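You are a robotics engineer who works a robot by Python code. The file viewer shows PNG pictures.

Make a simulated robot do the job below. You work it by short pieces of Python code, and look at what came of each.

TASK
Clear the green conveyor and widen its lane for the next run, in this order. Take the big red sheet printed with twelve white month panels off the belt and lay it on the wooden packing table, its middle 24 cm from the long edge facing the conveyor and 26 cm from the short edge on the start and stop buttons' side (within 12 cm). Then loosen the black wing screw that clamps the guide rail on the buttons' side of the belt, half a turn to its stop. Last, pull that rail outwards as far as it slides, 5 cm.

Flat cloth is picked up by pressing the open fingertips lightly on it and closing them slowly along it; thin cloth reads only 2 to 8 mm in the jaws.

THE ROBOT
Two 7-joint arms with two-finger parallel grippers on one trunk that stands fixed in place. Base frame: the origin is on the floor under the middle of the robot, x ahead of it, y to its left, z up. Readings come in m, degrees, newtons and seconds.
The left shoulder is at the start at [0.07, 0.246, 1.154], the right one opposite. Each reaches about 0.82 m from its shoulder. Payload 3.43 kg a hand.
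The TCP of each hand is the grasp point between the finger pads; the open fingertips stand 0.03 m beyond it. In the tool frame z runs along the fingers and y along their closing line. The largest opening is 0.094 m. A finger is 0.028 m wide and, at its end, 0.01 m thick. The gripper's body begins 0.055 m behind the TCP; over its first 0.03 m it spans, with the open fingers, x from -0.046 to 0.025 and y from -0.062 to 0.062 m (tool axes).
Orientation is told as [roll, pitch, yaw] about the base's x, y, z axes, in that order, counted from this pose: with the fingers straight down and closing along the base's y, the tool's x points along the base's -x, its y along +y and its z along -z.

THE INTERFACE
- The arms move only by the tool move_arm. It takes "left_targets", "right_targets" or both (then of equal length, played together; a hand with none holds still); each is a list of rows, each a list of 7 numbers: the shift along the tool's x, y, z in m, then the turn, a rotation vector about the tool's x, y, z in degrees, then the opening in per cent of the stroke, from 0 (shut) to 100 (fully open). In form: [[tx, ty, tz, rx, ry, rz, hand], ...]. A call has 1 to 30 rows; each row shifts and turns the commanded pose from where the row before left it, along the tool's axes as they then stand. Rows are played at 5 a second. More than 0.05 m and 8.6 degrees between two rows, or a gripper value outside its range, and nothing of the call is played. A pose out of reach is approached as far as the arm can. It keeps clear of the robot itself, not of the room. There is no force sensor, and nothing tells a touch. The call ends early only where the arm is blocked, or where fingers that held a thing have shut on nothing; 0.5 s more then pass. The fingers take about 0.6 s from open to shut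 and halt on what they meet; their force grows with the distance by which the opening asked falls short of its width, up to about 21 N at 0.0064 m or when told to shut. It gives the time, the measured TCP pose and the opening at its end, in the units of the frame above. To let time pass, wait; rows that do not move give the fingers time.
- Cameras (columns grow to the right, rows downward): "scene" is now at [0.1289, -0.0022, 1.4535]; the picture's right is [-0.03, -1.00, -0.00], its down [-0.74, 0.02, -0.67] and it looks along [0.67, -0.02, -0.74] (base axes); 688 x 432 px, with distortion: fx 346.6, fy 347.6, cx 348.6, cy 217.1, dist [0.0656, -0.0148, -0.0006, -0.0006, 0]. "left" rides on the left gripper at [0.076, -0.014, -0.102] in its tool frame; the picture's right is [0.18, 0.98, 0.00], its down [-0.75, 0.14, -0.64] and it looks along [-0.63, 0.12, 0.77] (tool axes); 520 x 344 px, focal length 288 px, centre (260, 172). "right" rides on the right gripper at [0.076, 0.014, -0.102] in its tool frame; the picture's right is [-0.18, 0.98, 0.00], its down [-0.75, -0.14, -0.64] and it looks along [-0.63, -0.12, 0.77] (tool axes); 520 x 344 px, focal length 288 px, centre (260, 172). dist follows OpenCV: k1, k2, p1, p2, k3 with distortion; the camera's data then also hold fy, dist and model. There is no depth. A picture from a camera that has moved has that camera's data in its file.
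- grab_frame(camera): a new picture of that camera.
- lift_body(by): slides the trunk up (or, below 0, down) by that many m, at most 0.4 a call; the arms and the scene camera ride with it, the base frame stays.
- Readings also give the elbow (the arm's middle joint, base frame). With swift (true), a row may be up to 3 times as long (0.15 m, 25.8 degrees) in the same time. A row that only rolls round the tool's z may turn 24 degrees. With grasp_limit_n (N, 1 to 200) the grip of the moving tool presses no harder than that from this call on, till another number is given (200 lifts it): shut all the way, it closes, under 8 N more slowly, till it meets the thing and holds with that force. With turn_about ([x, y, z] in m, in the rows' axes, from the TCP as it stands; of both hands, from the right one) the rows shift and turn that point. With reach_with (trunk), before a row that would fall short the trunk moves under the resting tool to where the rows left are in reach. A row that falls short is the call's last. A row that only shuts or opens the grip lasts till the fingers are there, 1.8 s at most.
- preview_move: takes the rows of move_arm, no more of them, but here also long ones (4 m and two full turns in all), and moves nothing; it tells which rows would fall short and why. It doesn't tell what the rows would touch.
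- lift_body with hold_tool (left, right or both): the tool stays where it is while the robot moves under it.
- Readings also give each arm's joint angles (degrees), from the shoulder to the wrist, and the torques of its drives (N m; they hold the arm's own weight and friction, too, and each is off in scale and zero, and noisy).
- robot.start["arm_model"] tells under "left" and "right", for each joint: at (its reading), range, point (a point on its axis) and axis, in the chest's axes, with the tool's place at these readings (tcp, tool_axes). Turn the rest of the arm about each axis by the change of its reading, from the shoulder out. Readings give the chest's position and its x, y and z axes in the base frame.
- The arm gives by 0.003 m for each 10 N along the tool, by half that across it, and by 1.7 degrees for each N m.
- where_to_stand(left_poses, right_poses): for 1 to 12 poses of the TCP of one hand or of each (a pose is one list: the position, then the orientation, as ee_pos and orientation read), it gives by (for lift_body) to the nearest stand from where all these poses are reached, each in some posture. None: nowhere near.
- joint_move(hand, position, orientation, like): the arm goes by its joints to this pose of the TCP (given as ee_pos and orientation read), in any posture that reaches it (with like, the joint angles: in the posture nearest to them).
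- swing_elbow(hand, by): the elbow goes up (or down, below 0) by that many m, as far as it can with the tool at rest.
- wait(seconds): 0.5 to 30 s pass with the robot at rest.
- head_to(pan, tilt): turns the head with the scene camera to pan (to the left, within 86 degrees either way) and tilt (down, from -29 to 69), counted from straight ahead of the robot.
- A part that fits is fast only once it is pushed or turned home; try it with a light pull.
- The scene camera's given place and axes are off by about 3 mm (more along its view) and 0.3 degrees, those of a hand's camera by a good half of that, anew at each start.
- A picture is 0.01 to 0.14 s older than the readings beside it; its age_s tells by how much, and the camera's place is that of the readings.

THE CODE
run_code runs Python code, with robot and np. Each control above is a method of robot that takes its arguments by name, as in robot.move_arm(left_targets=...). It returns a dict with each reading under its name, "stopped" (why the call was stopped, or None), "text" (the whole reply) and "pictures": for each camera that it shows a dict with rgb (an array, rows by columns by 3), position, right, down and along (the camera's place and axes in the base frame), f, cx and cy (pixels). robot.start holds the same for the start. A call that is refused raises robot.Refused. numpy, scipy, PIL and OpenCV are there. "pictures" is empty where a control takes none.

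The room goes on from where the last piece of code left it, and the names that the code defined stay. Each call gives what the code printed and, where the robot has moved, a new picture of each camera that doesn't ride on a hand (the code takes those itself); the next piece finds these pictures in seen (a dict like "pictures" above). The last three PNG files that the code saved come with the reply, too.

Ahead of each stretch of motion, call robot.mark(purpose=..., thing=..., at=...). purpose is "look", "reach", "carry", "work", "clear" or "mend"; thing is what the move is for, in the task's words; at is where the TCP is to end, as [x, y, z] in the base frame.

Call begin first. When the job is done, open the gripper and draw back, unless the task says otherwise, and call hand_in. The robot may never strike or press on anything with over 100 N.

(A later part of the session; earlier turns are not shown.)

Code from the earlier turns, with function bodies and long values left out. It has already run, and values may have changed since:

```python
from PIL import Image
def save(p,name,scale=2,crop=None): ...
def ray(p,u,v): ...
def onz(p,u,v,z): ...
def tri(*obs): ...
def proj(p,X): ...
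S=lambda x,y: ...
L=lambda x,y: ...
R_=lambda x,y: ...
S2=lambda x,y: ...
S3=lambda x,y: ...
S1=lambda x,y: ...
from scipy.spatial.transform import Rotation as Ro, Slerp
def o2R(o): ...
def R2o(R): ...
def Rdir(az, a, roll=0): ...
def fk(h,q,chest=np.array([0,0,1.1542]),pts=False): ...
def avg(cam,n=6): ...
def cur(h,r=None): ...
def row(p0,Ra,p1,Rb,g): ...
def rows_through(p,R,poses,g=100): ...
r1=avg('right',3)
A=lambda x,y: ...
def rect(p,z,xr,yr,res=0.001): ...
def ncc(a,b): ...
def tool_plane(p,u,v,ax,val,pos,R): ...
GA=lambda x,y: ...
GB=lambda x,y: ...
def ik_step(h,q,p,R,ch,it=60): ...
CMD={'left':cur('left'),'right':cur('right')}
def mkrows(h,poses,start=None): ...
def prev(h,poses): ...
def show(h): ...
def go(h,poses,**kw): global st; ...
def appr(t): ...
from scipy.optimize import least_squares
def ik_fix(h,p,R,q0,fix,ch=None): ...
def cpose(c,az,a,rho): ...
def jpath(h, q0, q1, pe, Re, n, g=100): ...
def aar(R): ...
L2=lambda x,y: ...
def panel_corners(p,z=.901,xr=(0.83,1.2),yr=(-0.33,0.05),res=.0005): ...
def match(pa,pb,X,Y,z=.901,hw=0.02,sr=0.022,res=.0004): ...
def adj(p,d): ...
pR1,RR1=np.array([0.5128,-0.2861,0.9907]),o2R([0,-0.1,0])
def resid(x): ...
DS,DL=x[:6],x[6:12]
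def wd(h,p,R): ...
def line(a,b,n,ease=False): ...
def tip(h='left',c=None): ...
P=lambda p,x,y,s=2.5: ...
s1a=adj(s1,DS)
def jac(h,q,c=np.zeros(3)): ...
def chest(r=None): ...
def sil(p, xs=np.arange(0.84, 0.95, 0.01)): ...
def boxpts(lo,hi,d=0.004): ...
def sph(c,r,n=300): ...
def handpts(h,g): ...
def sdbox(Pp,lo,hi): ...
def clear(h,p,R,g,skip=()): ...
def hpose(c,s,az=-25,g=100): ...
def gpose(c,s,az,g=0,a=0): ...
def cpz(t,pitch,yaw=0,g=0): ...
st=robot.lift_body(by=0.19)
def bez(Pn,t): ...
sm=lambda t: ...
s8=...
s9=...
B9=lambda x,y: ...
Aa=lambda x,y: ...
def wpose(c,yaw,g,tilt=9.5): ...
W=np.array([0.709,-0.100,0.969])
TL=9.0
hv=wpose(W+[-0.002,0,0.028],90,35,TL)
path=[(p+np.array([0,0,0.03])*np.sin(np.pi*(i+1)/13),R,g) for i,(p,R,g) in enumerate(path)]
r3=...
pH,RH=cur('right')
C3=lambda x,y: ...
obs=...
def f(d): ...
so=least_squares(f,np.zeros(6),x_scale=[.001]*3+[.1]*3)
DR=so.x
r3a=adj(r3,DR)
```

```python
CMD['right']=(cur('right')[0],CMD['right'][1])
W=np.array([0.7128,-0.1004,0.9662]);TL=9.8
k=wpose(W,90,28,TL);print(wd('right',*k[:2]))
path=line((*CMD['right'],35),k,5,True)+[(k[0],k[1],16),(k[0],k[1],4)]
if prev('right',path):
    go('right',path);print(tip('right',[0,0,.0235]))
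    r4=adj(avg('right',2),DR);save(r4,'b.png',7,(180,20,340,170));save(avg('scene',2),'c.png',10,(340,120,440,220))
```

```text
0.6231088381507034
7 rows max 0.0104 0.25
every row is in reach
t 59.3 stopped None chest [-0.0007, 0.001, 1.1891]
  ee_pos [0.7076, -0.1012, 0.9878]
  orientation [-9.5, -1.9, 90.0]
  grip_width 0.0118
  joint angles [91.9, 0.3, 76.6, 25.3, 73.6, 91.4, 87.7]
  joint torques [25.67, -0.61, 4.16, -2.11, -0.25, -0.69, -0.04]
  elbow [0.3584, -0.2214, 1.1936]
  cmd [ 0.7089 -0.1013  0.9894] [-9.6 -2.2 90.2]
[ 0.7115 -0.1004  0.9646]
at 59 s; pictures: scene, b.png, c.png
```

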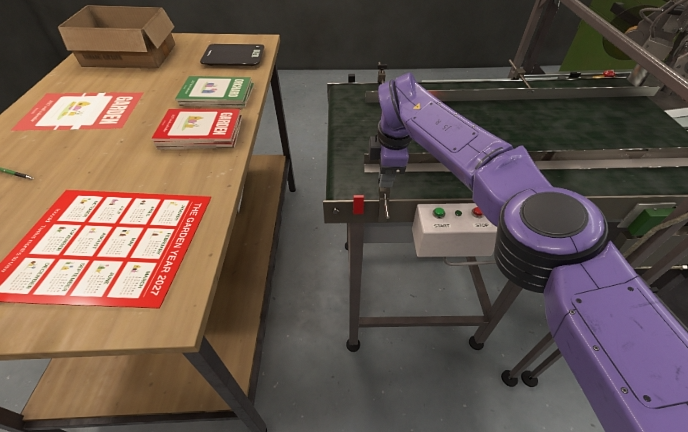

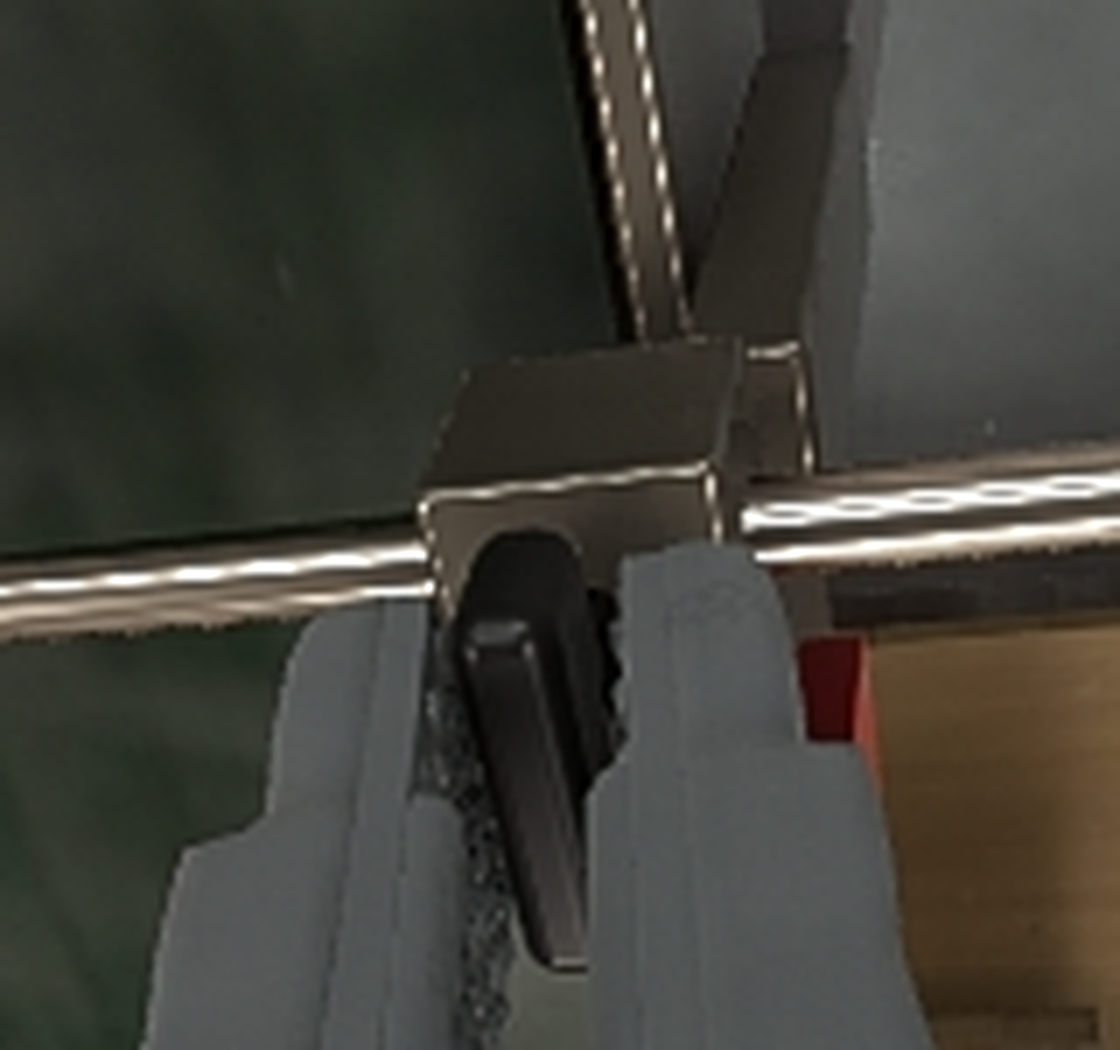

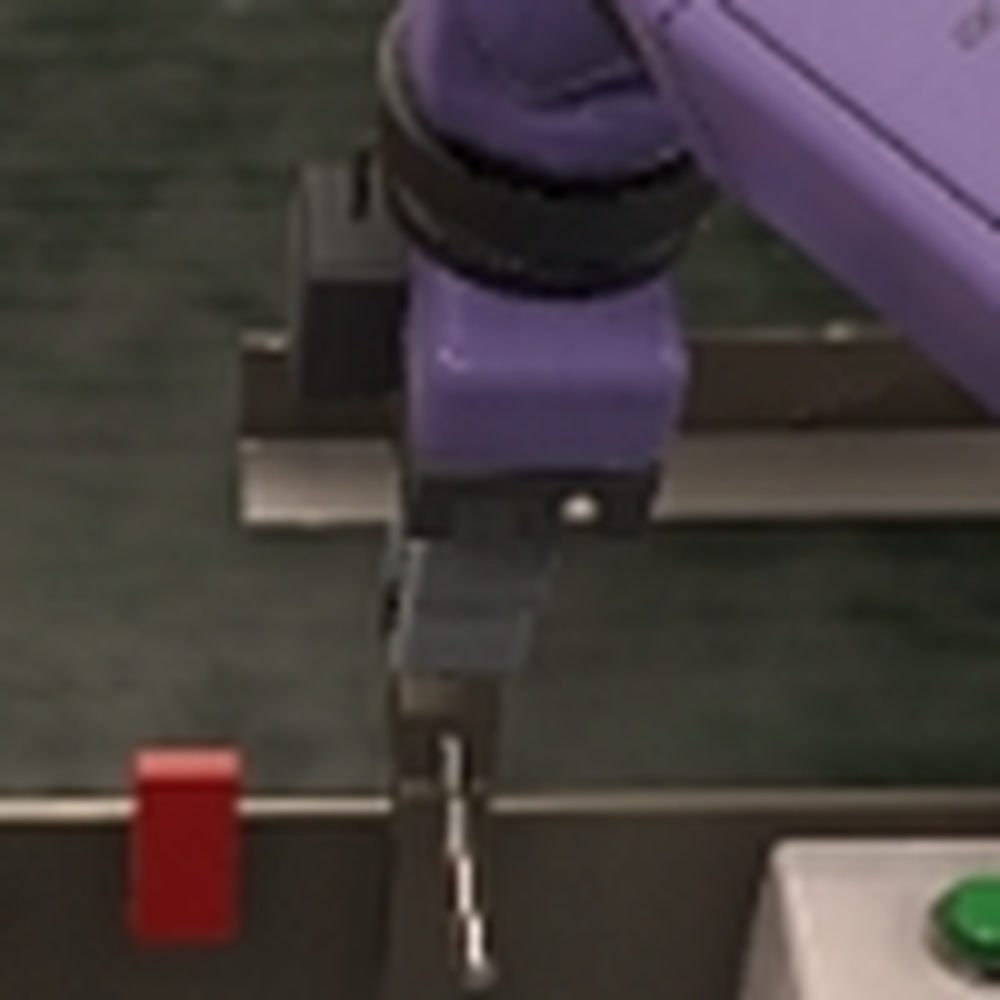

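```python
robot.mark(purpose='work',thing='black wing screw: loosen it half a turn to its stop',at=[float(v) for v in k[0]])
W2=W+[0,0,0.0018]
path=[wpose(W+(W2-W)*i/3,90+8.3*i,4,TL) for i in (1,2,3)]
go('right',path);print(tip('right',[0,0,.0235]))
r5=adj(avg('right',1),DR);save(r5,'b.png',7,(180,20,340,170))
```

```text
t 60.5 stopped None chest [0.0002, 0.0007, 1.1891]
  ee_pos [0.7075, -0.1008, 0.9884]
  orientation [-9.2, 1.4, 113.5]
  grip_width 0.0167
  joint angles [91.8, -1.2, 76.1, 22.1, 74.9, 92.3, 61.7]
  joint torques [27.2, -2.43, 4.35, -0.47, -0.17, -1.02, -0.84]
  elbow [0.3575, -0.2116, 1.1919]
  cmd [ 0.7089 -0.1013  0.9912] [ -9.6   2.  114.7]
[ 0.7112 -0.0998  0.9652]
at 60 s; pictures: scene, b.png
```

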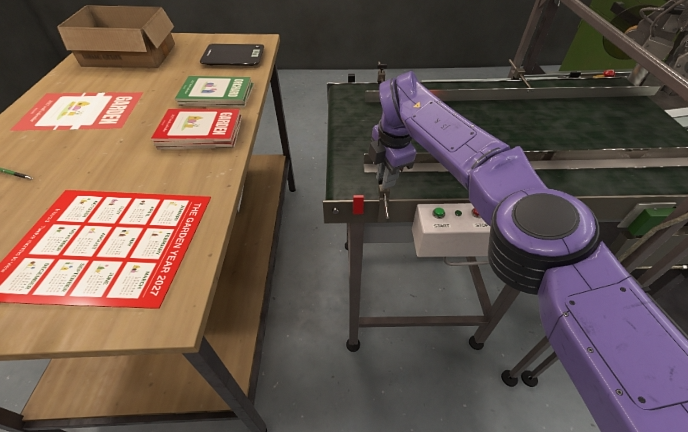

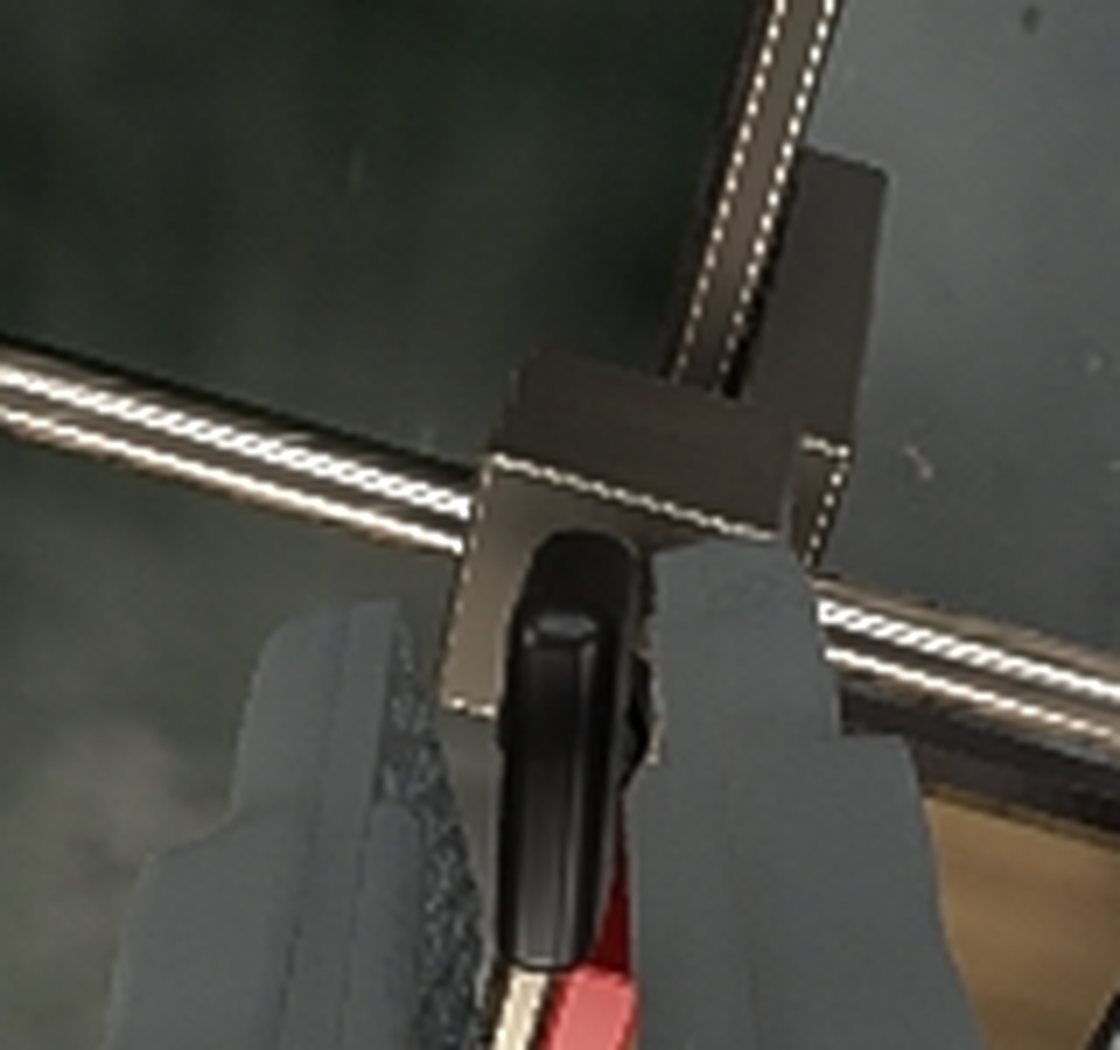

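```python
def wing_ang(p,a,b,z=.971):
    A_,B_=onz(p,*C3(*a),z),onz(p,*C3(*b),z);d=B_-A_;return round(float(np.degrees(np.arctan2(d[1],d[0]))),1),((A_+B_)/2).round(4),np.linalg.norm(d).round(4)
print(wing_ang(r3a,(520,425),(580,750)),wing_ang(r4,(497,622),(572,970)),wing_ang(r5,(567,612),(545,968)))
print('block edge',wing_ang(r5,(487,456),(447,700),.942))
```

```text
(88.3, array([ 0.7119, -0.1012,  0.971 ]), np.float64(0.0308)) (88.7, array([ 0.7099, -0.1023,  0.971 ]), np.float64(0.0297)) (99.8, array([ 0.7112, -0.1017,  0.971 ]), np.float64(0.0293))
block edge (92.6, array([ 0.7232, -0.1002,  0.942 ]), np.float64(0.0221))
at 60 s; pictures: none, as the robot has not moved
```

```python
path=[wpose(W,114.9+4*i,0,TL) for i in (1,2,3,4)]
go('right',path);print(tip('right',[0,0,.0235]))
r6=adj(avg('right',1),DR);save(r6,'b.png',7,(180,20,340,170))
```

```text
t 61.8 stopped None chest [-0.0004, 0.0007, 1.1891]
  ee_pos [0.706, -0.1004, 0.9887]
  orientation [-8.5, 4.4, 129.9]
  grip_width 0.0142
  joint angles [92.2, -0.3, 75.5, 24.3, 74.9, 91.6, 46.7]
  joint torques [22.78, -3.09, 4.58, -0.22, 0.49, -0.59, -0.61]
  elbow [0.3584, -0.2133, 1.1944]
  cmd [ 0.7089 -0.1013  0.9894] [ -8.7   4.6 130.6]
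[ 0.7098 -0.0995  0.9655]
at 62 s; pictures: scene, b.png
```

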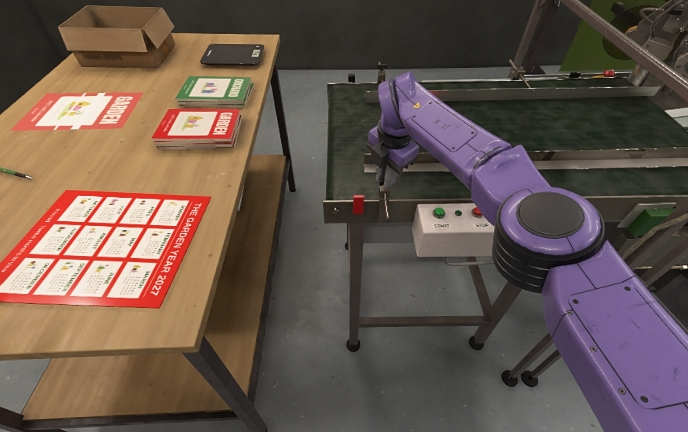

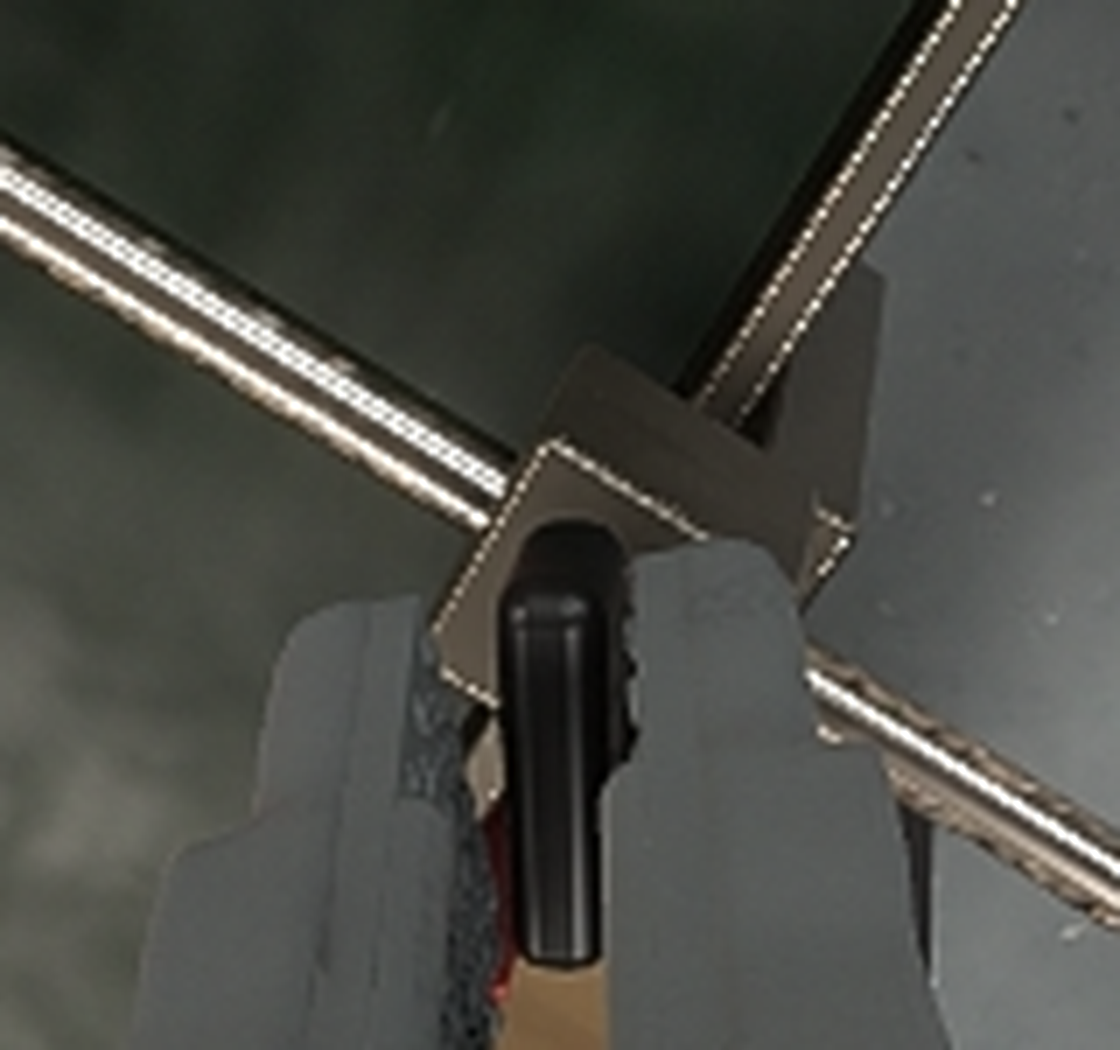

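```python
print(wing_ang(r6,(548,590),(563,968)))
W3=np.array([0.7122,-0.1002,0.9668])
go('right',[wpose(W3,130.9+6*i,0,TL) for i in range(1,12)]);print(tip('right',[0,0,.0235]))
if not st['stopped'] and st['right_grip_width']<0.0175:
    go('right',[wpose(W3,196.9+6*i,0,TL) for i in range(1,13)]);print(tip('right',[0,0,.0235]))
r7=adj(avg('right',1),DR);save(r7,'b.png',7,(180,20,340,170))
```

```text
(121.8, array([ 0.7122, -0.1023,  0.971 ]), np.float64(0.03))
t 65.0 stopped None chest [-0.0003, -0.0002, 1.1897]
  ee_pos [0.7065, -0.1004, 0.9911]
  orientation [0.6, 9.7, -162.9]
  grip_width 0.008
  joint angles [92.7, 0.0, 74.0, 24.9, 76.9, 90.9, -19.8]
  joint torques [23.2, -2.31, 4.67, -0.61, 0.59, -0.44, -0.15]
  elbow [0.3581, -0.2191, 1.1942]
  cmd [ 0.7083 -0.1011  0.99  ] [   0.7    9.8 -163. ]
[ 0.7104 -0.0995  0.9679]
t 68.2 stopped None chest [-0.0003, -0.0001, 1.1887]
  ee_pos [0.7065, -0.0999, 0.9913]
  orientation [9.4, 2.5, -90.7]
  grip_width 0.0098
  joint angles [93.1, 0.3, 72.5, 25.5, 78.7, 90.4, -91.5]
  joint torques [20.89, -1.24, 3.56, -0.24, 0.15, -0.06, -0.03]
  elbow [0.3592, -0.2188, 1.1958]
  cmd [ 0.7083 -0.1011  0.99  ] [  9.5   2.3 -90.9]
[ 0.7104 -0.0989  0.9681]
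at 68 s; pictures: scene, b.png
```

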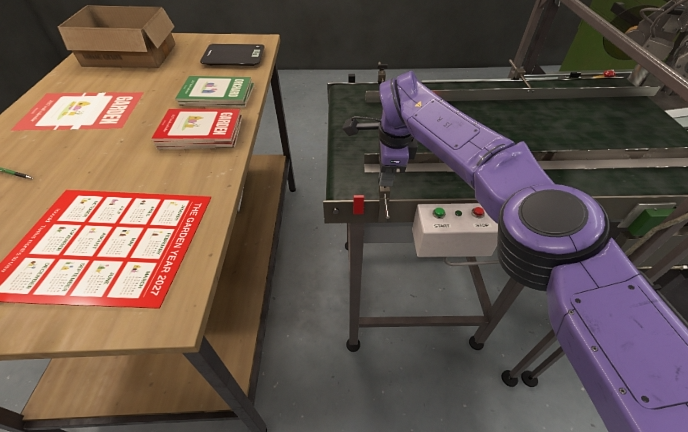

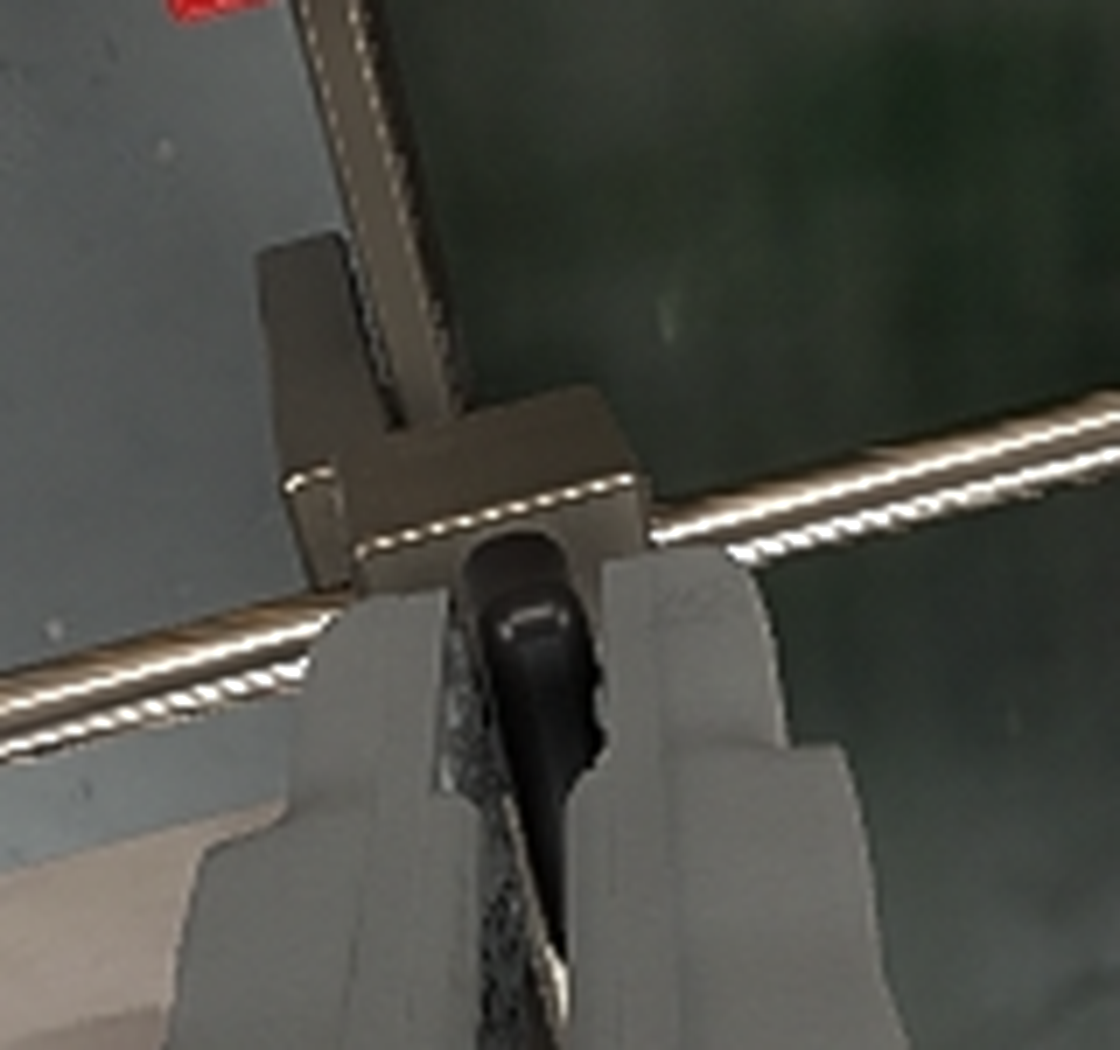

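```python
go('right',[wpose(W3,y,0,TL) for y in (272,274.5)]);print(tip('right',[0,0,.0235]))
r8=adj(avg('right',1),DR);save(r8,'b.png',7,(180,20,340,170))
C9=lambda x,y:(s9,495+x/12-.5,160+y/12-.5)
print('block2',onz(*C9(415,306),.942),'rod',onz(*C9(412,385),.931),onz(*C9(535,615),.931),'knob end',onz(*C9(600,738),.931),'mid',onz(*C9(577,697),.931),onz(*C9(500,700),.931),onz(*C9(652,695),.931))
```

```text
t 69.3 stopped None chest [-0.0006, 0.0, 1.1887]
  ee_pos [0.707, -0.0997, 0.9912]
  orientation [9.5, 1.9, -86.4]
  grip_width 0.0109
  joint angles [93.1, -0.1, 72.4, 24.9, 78.8, 90.5, -96.0]
  joint torques [20.9, -1.75, 3.57, -0.45, -0.01, -0.39, -0.76]
  elbow [0.36, -0.2178, 1.1931]
  cmd [ 0.7083 -0.1011  0.99  ] [  9.7   1.4 -85.4]
[ 0.7108 -0.0987  0.968 ]
block2 [ 0.7122 -0.4321  0.942 ] rod [ 0.702  -0.4321  0.931 ] [ 0.642  -0.4321  0.931 ] knob end [ 0.6123 -0.4319  0.931 ] mid [ 0.622  -0.4317  0.931 ] [ 0.6216 -0.4181  0.931 ] [ 0.6223 -0.4449  0.931 ]
at 69 s; pictures: scene, b.png
```

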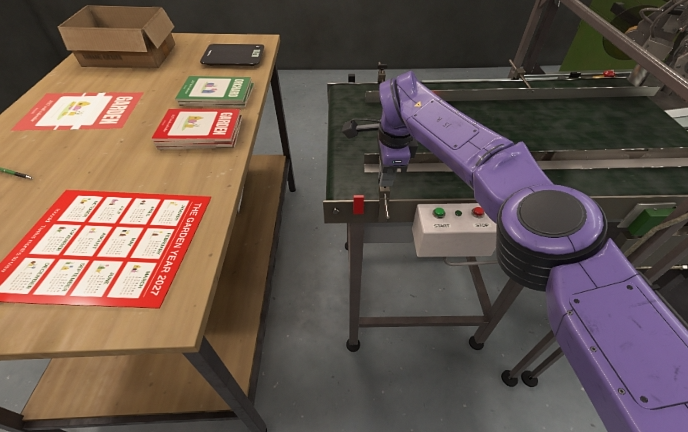

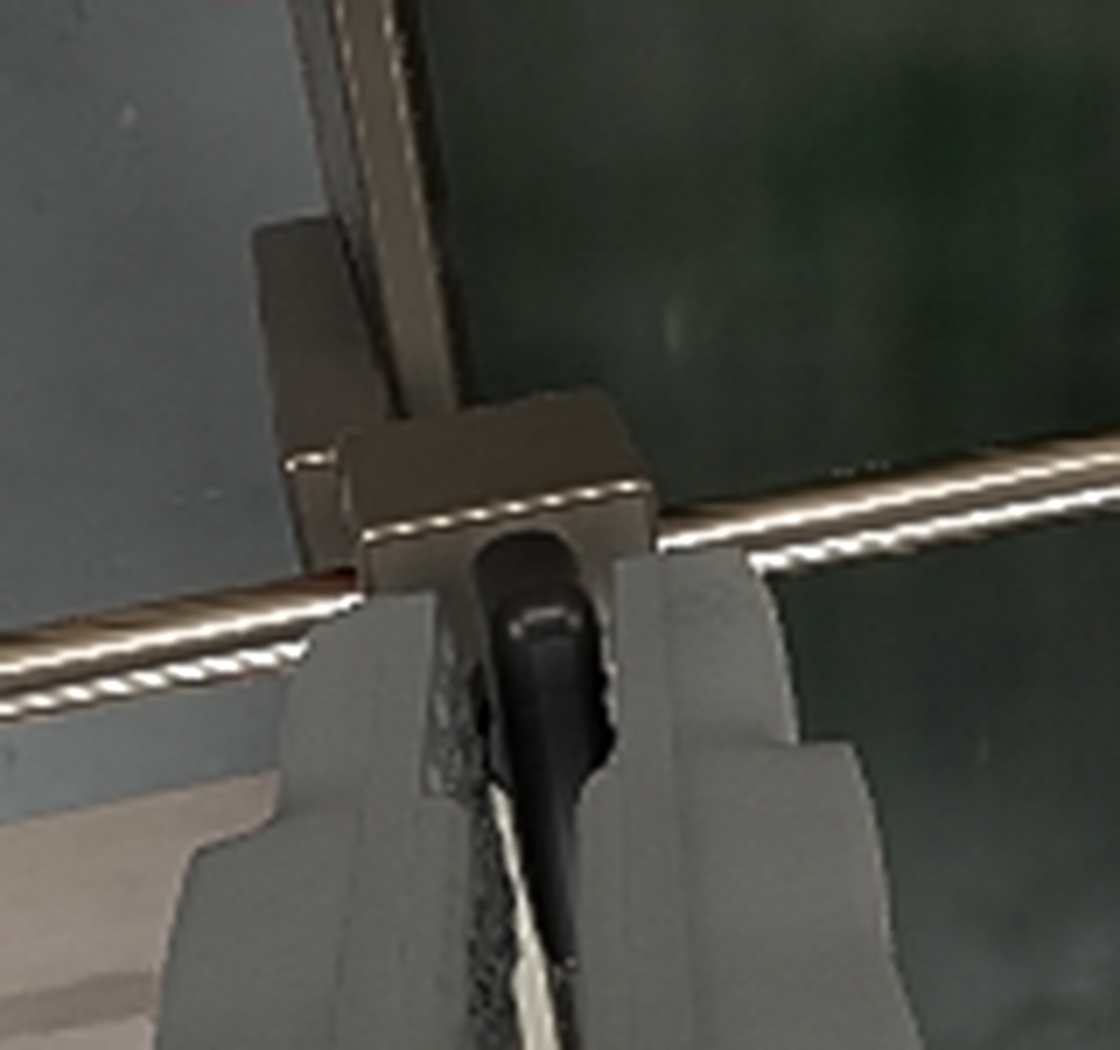

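```python
p,R=CMD['right'];K=np.array([0.622,-0.432,0.931])
robot.mark(purpose='clear',thing='black wing screw',at=[float(v) for v in p-0.035*R[:,2]])
go('right',[(p,R,36),(p-0.012*R[:,2],R,38),(p-0.035*R[:,2],R,42)])
Rk=o2R([0,0,180]);kp=lambda d,g:(K+[0,0,0.016]+np.array(d),Rk,g)
robot.mark(purpose='reach',thing='black knob of the guide rail on the buttons side',at=[float(v) for v in kp([0,0,0],0)[0]])
path=line((*CMD['right'],42),kp([0,0,0.05],58),13)
path=[(p+np.array([0,0,0.035])*np.sin(np.pi*(i+1)/13),R,g) for i,(p,R,g) in enumerate(path)]
print(min(clear('right',*q)[0] for q in path))
if prev('right',path+[kp([0,0,0],58),kp([-.055,0,0],58)]):
    go('right',path)
    r9=adj(avg('right',2),DR);s11=adj(avg('scene',3),DS);save(r9,'a.png',2.5);save(s11,'b.png',14,(350,160,420,230));save(s11,'c.png',8,(495,120,625,240))
```

```text
t 70.8 stopped None chest [-0.0, 0.0001, 1.1887]
  ee_pos [0.7031, -0.1016, 1.0234]
  orientation [9.6, 1.3, -85.4]
  grip_width 0.0397
  joint angles [97.4, 3.3, 72.0, 31.9, 78.4, 92.9, -94.9]
  joint torques [23.8, -0.54, 4.82, -2.55, 0.08, -0.23, -0.05]
  elbow [0.3583, -0.2345, 1.2205]
  cmd [ 0.7025 -0.1024  1.0244] [  9.7   1.4 -85.4]
(27.7, 'fp', 'wing')
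15 rows max 0.055 7.3
every row is in reach
t 74.0 stopped None chest [-0.0002, -0.0001, 1.1887]
  ee_pos [0.6223, -0.4302, 0.9968]
  orientation [0.0, -0.2, 179.8]
  grip_width 0.0537
  joint angles [102.0, 45.8, 65.9, 54.3, 75.4, 99.4, -24.6]
  joint torques [20.93, -2.19, 6.26, -1.59, -0.08, -0.16, 0.09]
  elbow [0.2901, -0.4353, 1.2222]
  cmd [ 0.622 -0.432  0.997] [  0.   0. 180.]
at 74 s; pictures: scene, a.png, b.png, c.png
```

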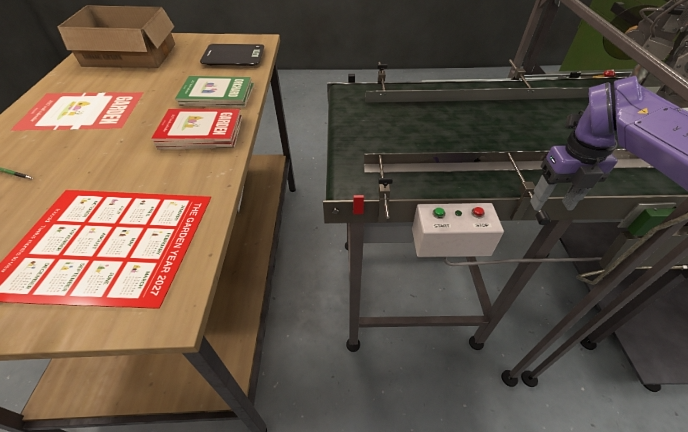

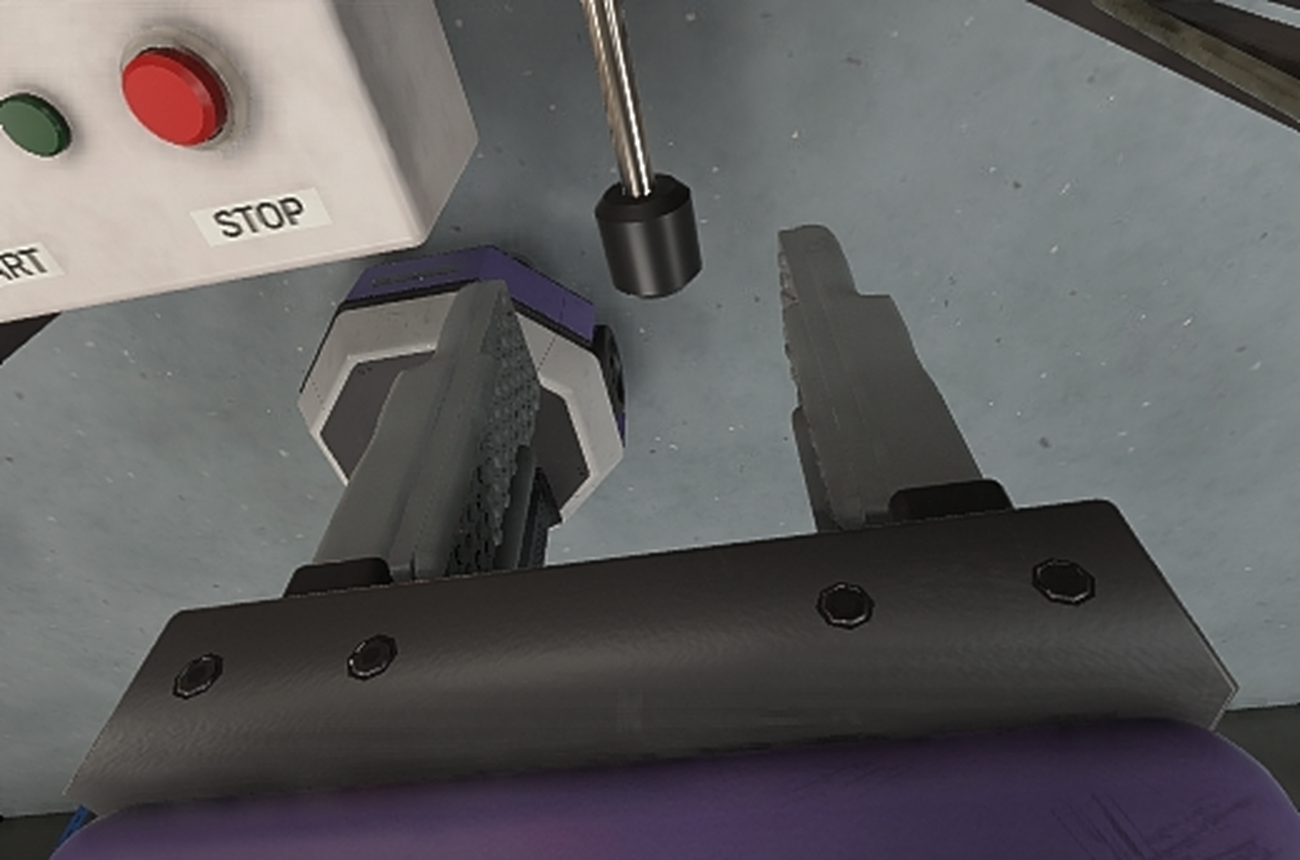

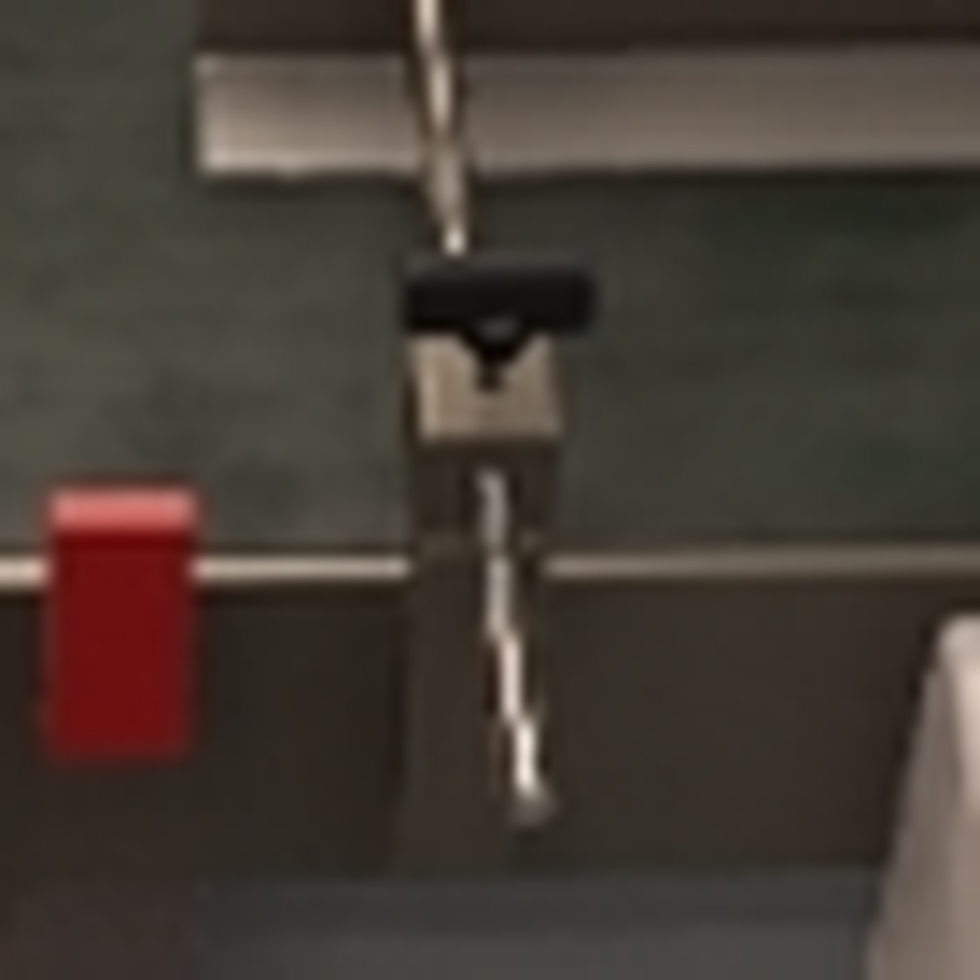

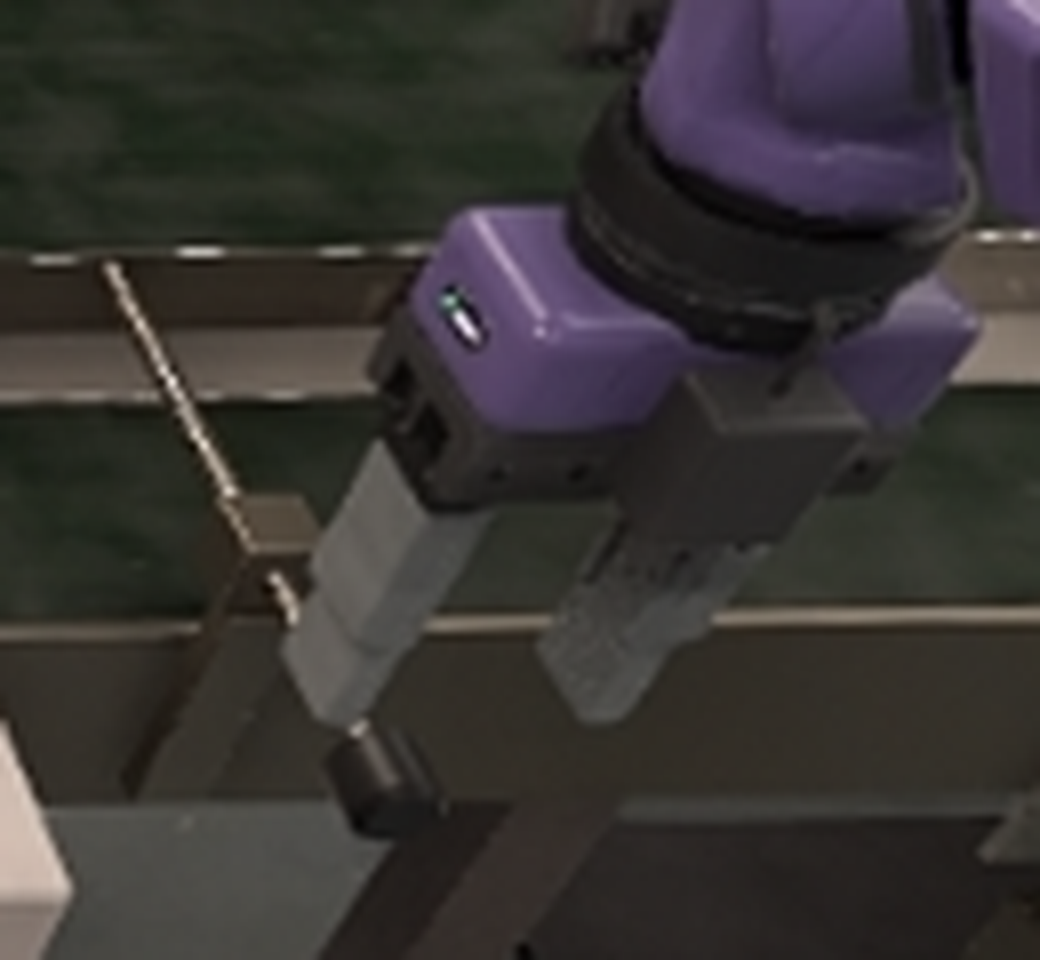

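```python
X,e=tri(C9(577,697),P(r9,649,236));print(X,e,onz(*P(r9,640,195),.931),onz(*P(r9,656,273),.931))
if np.linalg.norm(X-K)<0.006:
    K=np.array([X[0],X[1],0.931])
    path=line((*CMD['right'],58),kp([0,0,0],55),5,True)+[kp([0,0,0],0)]
    go('right',path)
    r10=adj(avg('right',1),DR);save(r10,'a.png',2.5)
```

```text
[ 0.6225 -0.4298  0.9312] [0.0018, 0.0018] [ 0.6341 -0.4281  0.931 ] [ 0.6132 -0.4281  0.931 ]
t 76.1 stopped None chest [-0.001, -0.0006, 1.1889]
  ee_pos [0.6227, -0.4305, 0.9476]
  orientation [0.1, -0.2, 180.0]
  grip_width 0.0235
  joint angles [96.0, 45.2, 66.9, 53.3, 77.0, 93.0, -22.1]
  joint torques [19.83, -2.86, 6.79, -0.01, 0.79, -0.01, 0.11]
  elbow [0.296, -0.4332, 1.203]
  cmd [ 0.6225 -0.4298  0.947 ] [  0.   0. 180.]
at 76 s; pictures: scene, a.png
```

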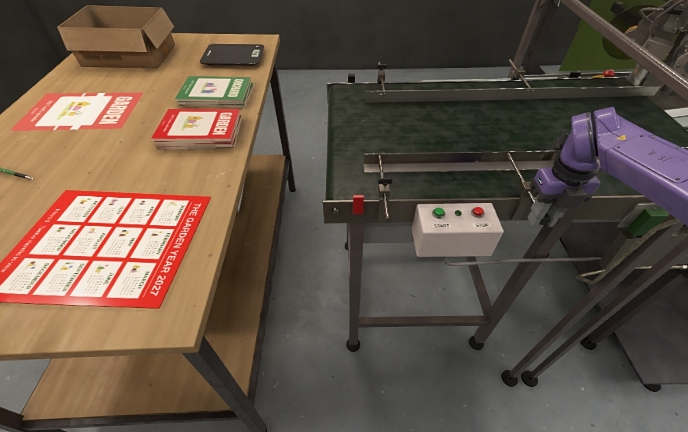

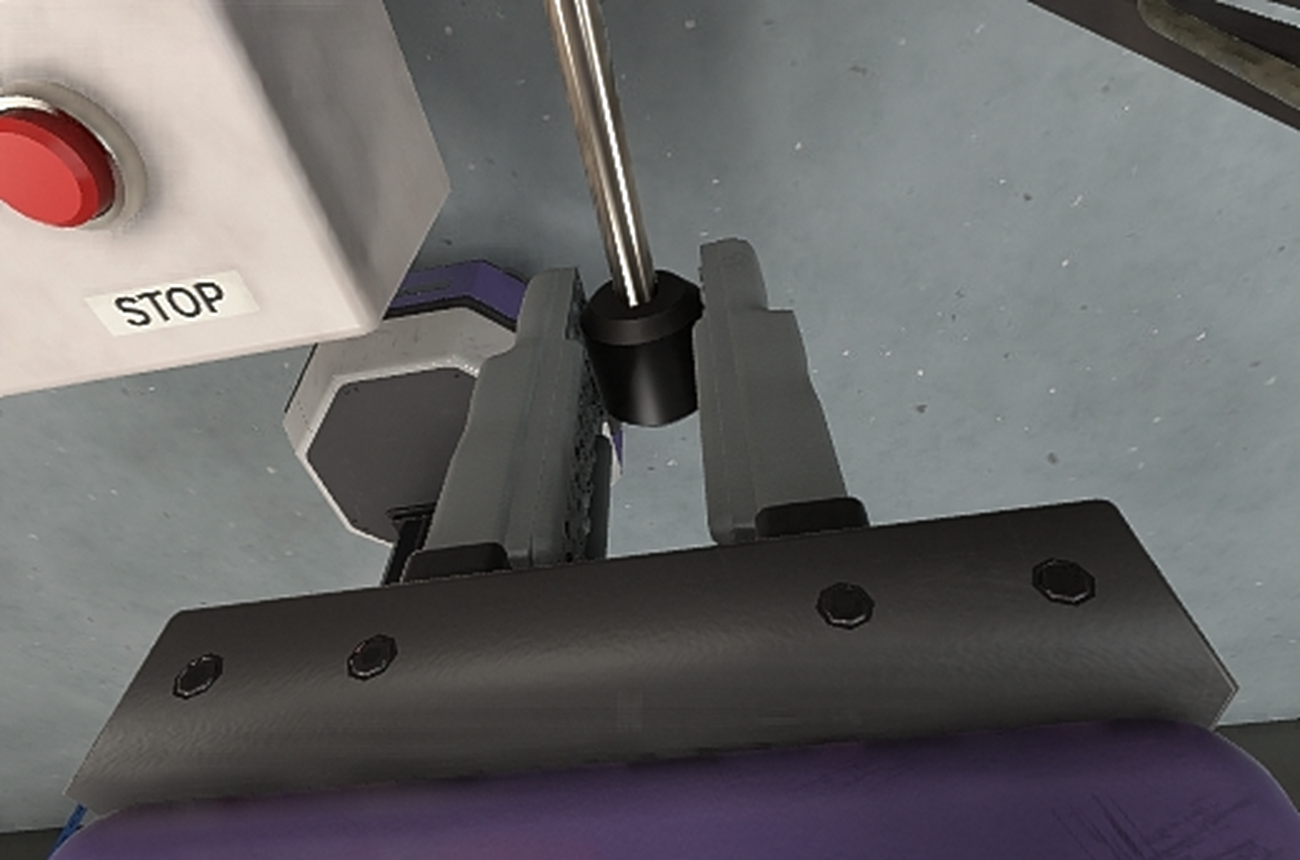

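```python
robot.mark(purpose='work',thing='guide rail on the buttons side: pull it outwards 5 cm',at=[float(v) for v in kp([-.05,0,0],0)[0]])
x0_=st['right_ee_pos'][0]
go('right',[kp([-d,0,0],0) for d in (.003,.007,.012)])
if not st['stopped'] and x0_-st['right_ee_pos'][0]>0.007:
    go('right',[kp([-d,0,0],0) for d in (.017,.023,.029,.035,.041,.046,.05,.053)])
print('moved',x0_-st['right_ee_pos'][0])
r11=adj(avg('right',1),DR);save(r11,'a.png',2.5);s12=adj(avg('scene',3),DS)
Image.fromarray(np.hstack([rect(s11,.931,(0.55,0.88),(-0.25,-0.02),.0004),rect(s12,.931,(0.55,0.88),(-0.25,-0.02),.0004)])).save('b.png')
```

```text
t 77.3 stopped None chest [0.0019, 0.0003, 1.1894]
  ee_pos [0.6141, -0.4296, 0.9465]
  orientation [0.4, 0.3, 179.9]
  grip_width 0.0235
  joint angles [97.3, 48.3, 66.6, 58.8, 75.8, 92.1, -19.4]
  joint torques [16.2, -2.28, 6.47, 1.58, 1.95, 1.07, 0.02]
  elbow [0.2832, -0.4476, 1.2038]
  cmd [ 0.6105 -0.4298  0.947 ] [  0.   0. 180.]
t 79.3 stopped None chest [0.0018, 0.0008, 1.1894]
  ee_pos [0.573, -0.4302, 0.9454]
  orientation [0.5, 0.7, 180.0]
  grip_width 0.0235
  joint angles [100.7, 58.1, 65.3, 74.2, 72.5, 90.7, -13.0]
  joint torques [15.82, -1.27, 5.92, 1.33, 1.2, 1.14, 0.01]
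  elbow [0.2468, -0.474, 1.2073]
  cmd [ 0.5695 -0.4298  0.947 ] [  0.   0. 180.]
moved 0.04970000000000008
at 79 s; pictures: scene, a.png, b.png
```

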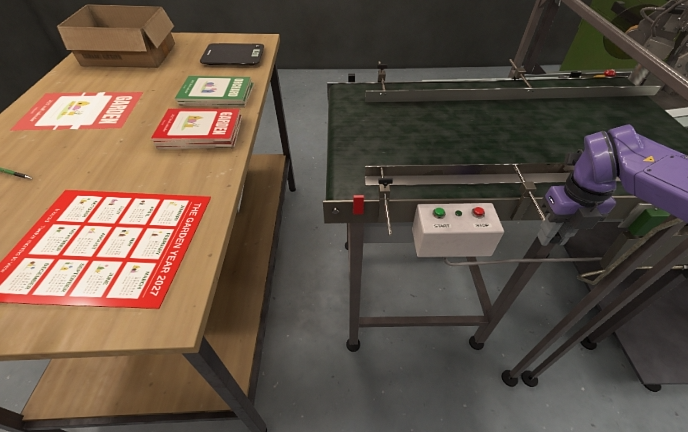

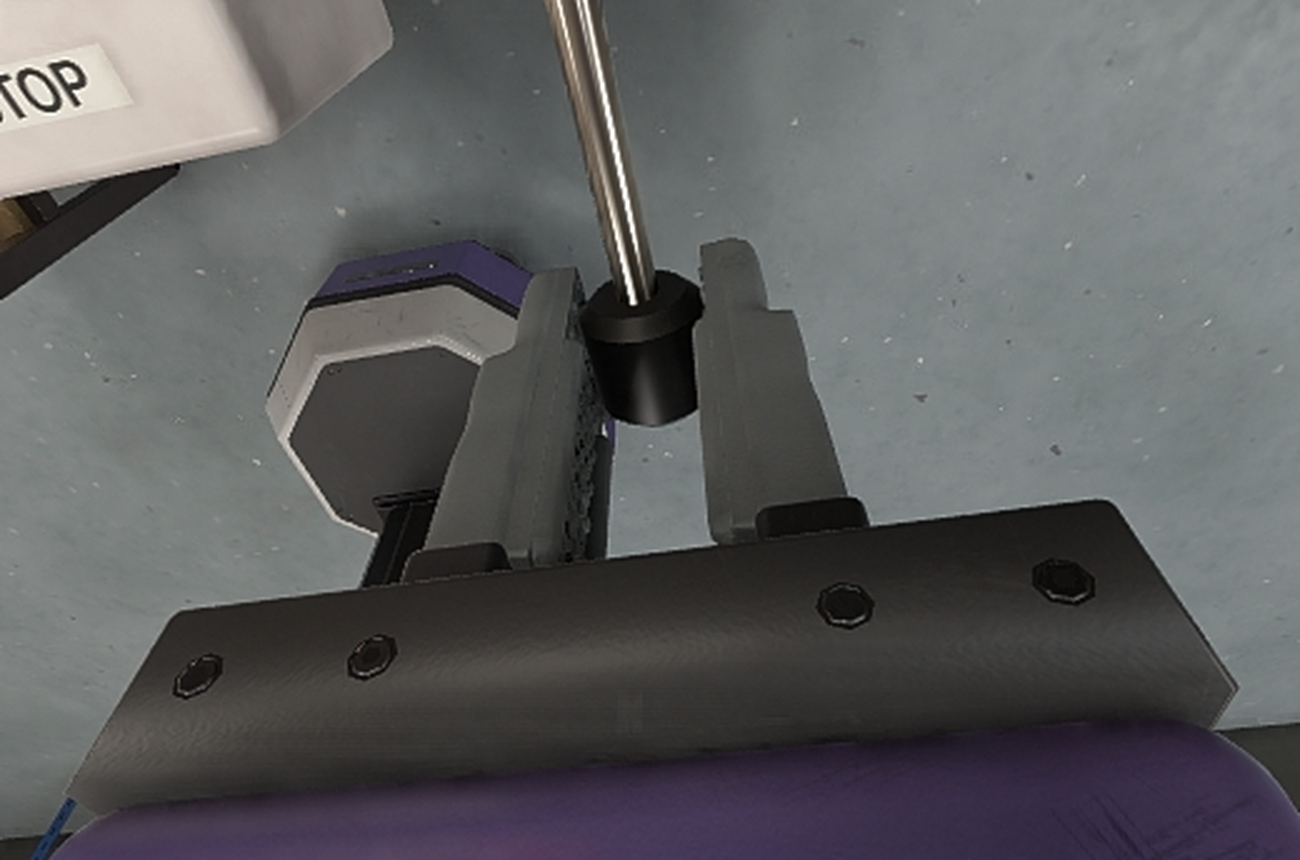

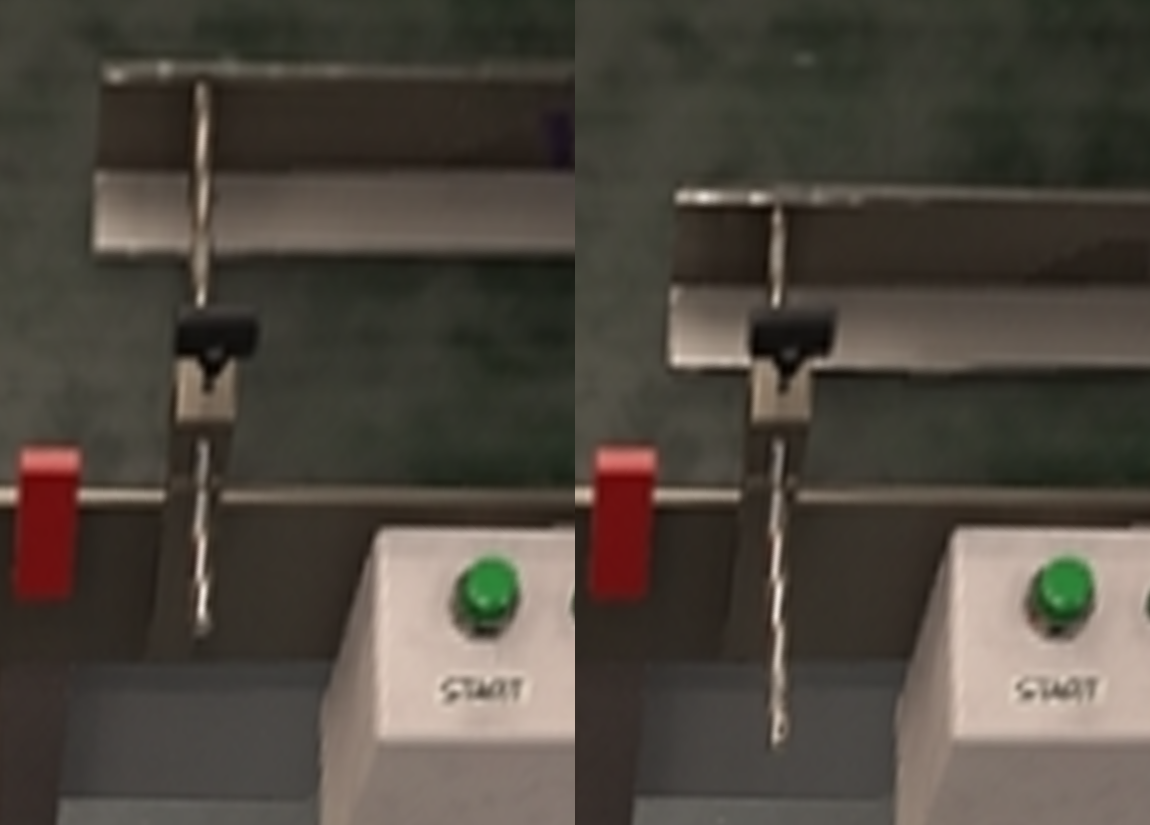

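```python
go('right',[kp([-d,0,0],0) for d in (.055,.0568)]);print('moved',x0_-st['right_ee_pos'][0])
```

```text
t 80.0 stopped None chest [0.0032, -0.0008, 1.1885]
  ee_pos [0.5718, -0.43, 0.9466]
  orientation [0.2, 0.7, 179.9]
  grip_width 0.0235
  joint angles [100.9, 58.7, 65.3, 75.1, 72.3, 90.7, -12.7]
  joint torques [13.93, -0.98, 5.6, 1.98, 1.81, 1.67, -0.16]
  elbow [0.2438, -0.4786, 1.2102]
  cmd [ 0.5657 -0.4298  0.947 ] [  0.   0. 180.]
moved 0.050900000000000056
at 80 s; pictures: scene
```

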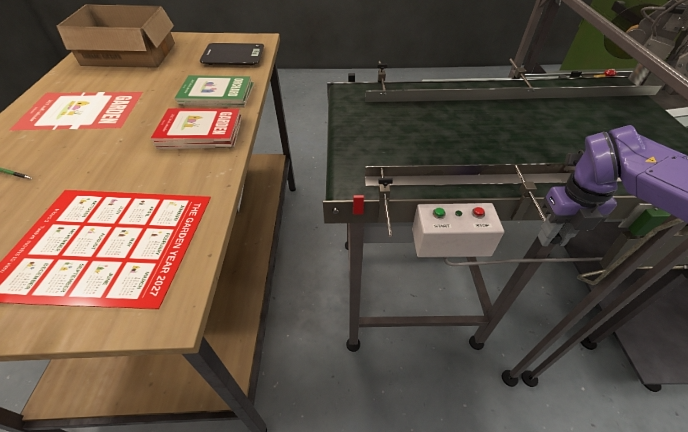

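```python
path=[kp([-.0568,0,0],58),kp([-.058,0,0.015],60),kp([-.064,0,0.045],70),kp([-.075,0,0.08],85),kp([-.088,0,0.11],100),kp([-.095,0,0.125],100)]
robot.mark(purpose='clear',thing='guide rail knob',at=[float(v) for v in path[-1][0]])
go('right',path)
s13=adj(avg('scene',4),DS);r12=adj(avg('right',2),DR);save(r12,'a.png',2.5)
im=rect(s13,.884,(0.35,0.9),(0.22,0.8),.0007);Image.fromarray(im).save('c.png')
for X,Y in ((0.773,0.67),(0.747,0.322),(0.452,0.343),(0.613,0.507)):print(np.round(match(s8,s13,X,Y,.884,hw=.03,sr=.015),4))
def railx(p):
    g=rect(p,.936,(0.77,0.87),(-0.3,-0.15),.0002).astype(float).mean((1,2));return g
a_,b_=railx(s11),railx(s13);print('rail top x',0.87-.0002*a_[:200].argmax(),0.87-.0002*(250+b_[250:450].argmax()))
Image.fromarray(np.hstack([rect(s11,.931,(0.55,0.88),(-0.25,-0.02),.0004),rect(s13,.931,(0.55,0.88),(-0.25,-0.02),.0004)])).save('b.png')
```

```text
t 82.0 stopped None chest [-0.0003, 0.0001, 1.1912]
  ee_pos [0.5253, -0.4291, 1.0694]
  orientation [-0.1, -0.1, 179.9]
  grip_width 0.0939
  joint angles [117.8, 67.0, 65.4, 86.5, 64.0, 112.2, -19.2]
  joint torques [15.81, -4.86, 8.15, -1.32, 0.01, -0.1, -0.03]
  elbow [0.1965, -0.5028, 1.2403]
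  cmd [ 0.5275 -0.4298  1.072 ] [  0.   0. 180.]
[0.7752 0.6678 0.9997]
[0.7476 0.3198 0.9995]
[0.453  0.3416 0.9996]
[0.6152 0.5052 0.999 ]
rail top x 0.8458 0.7946
at 82 s; pictures: scene, a.png, c.png, b.png
```

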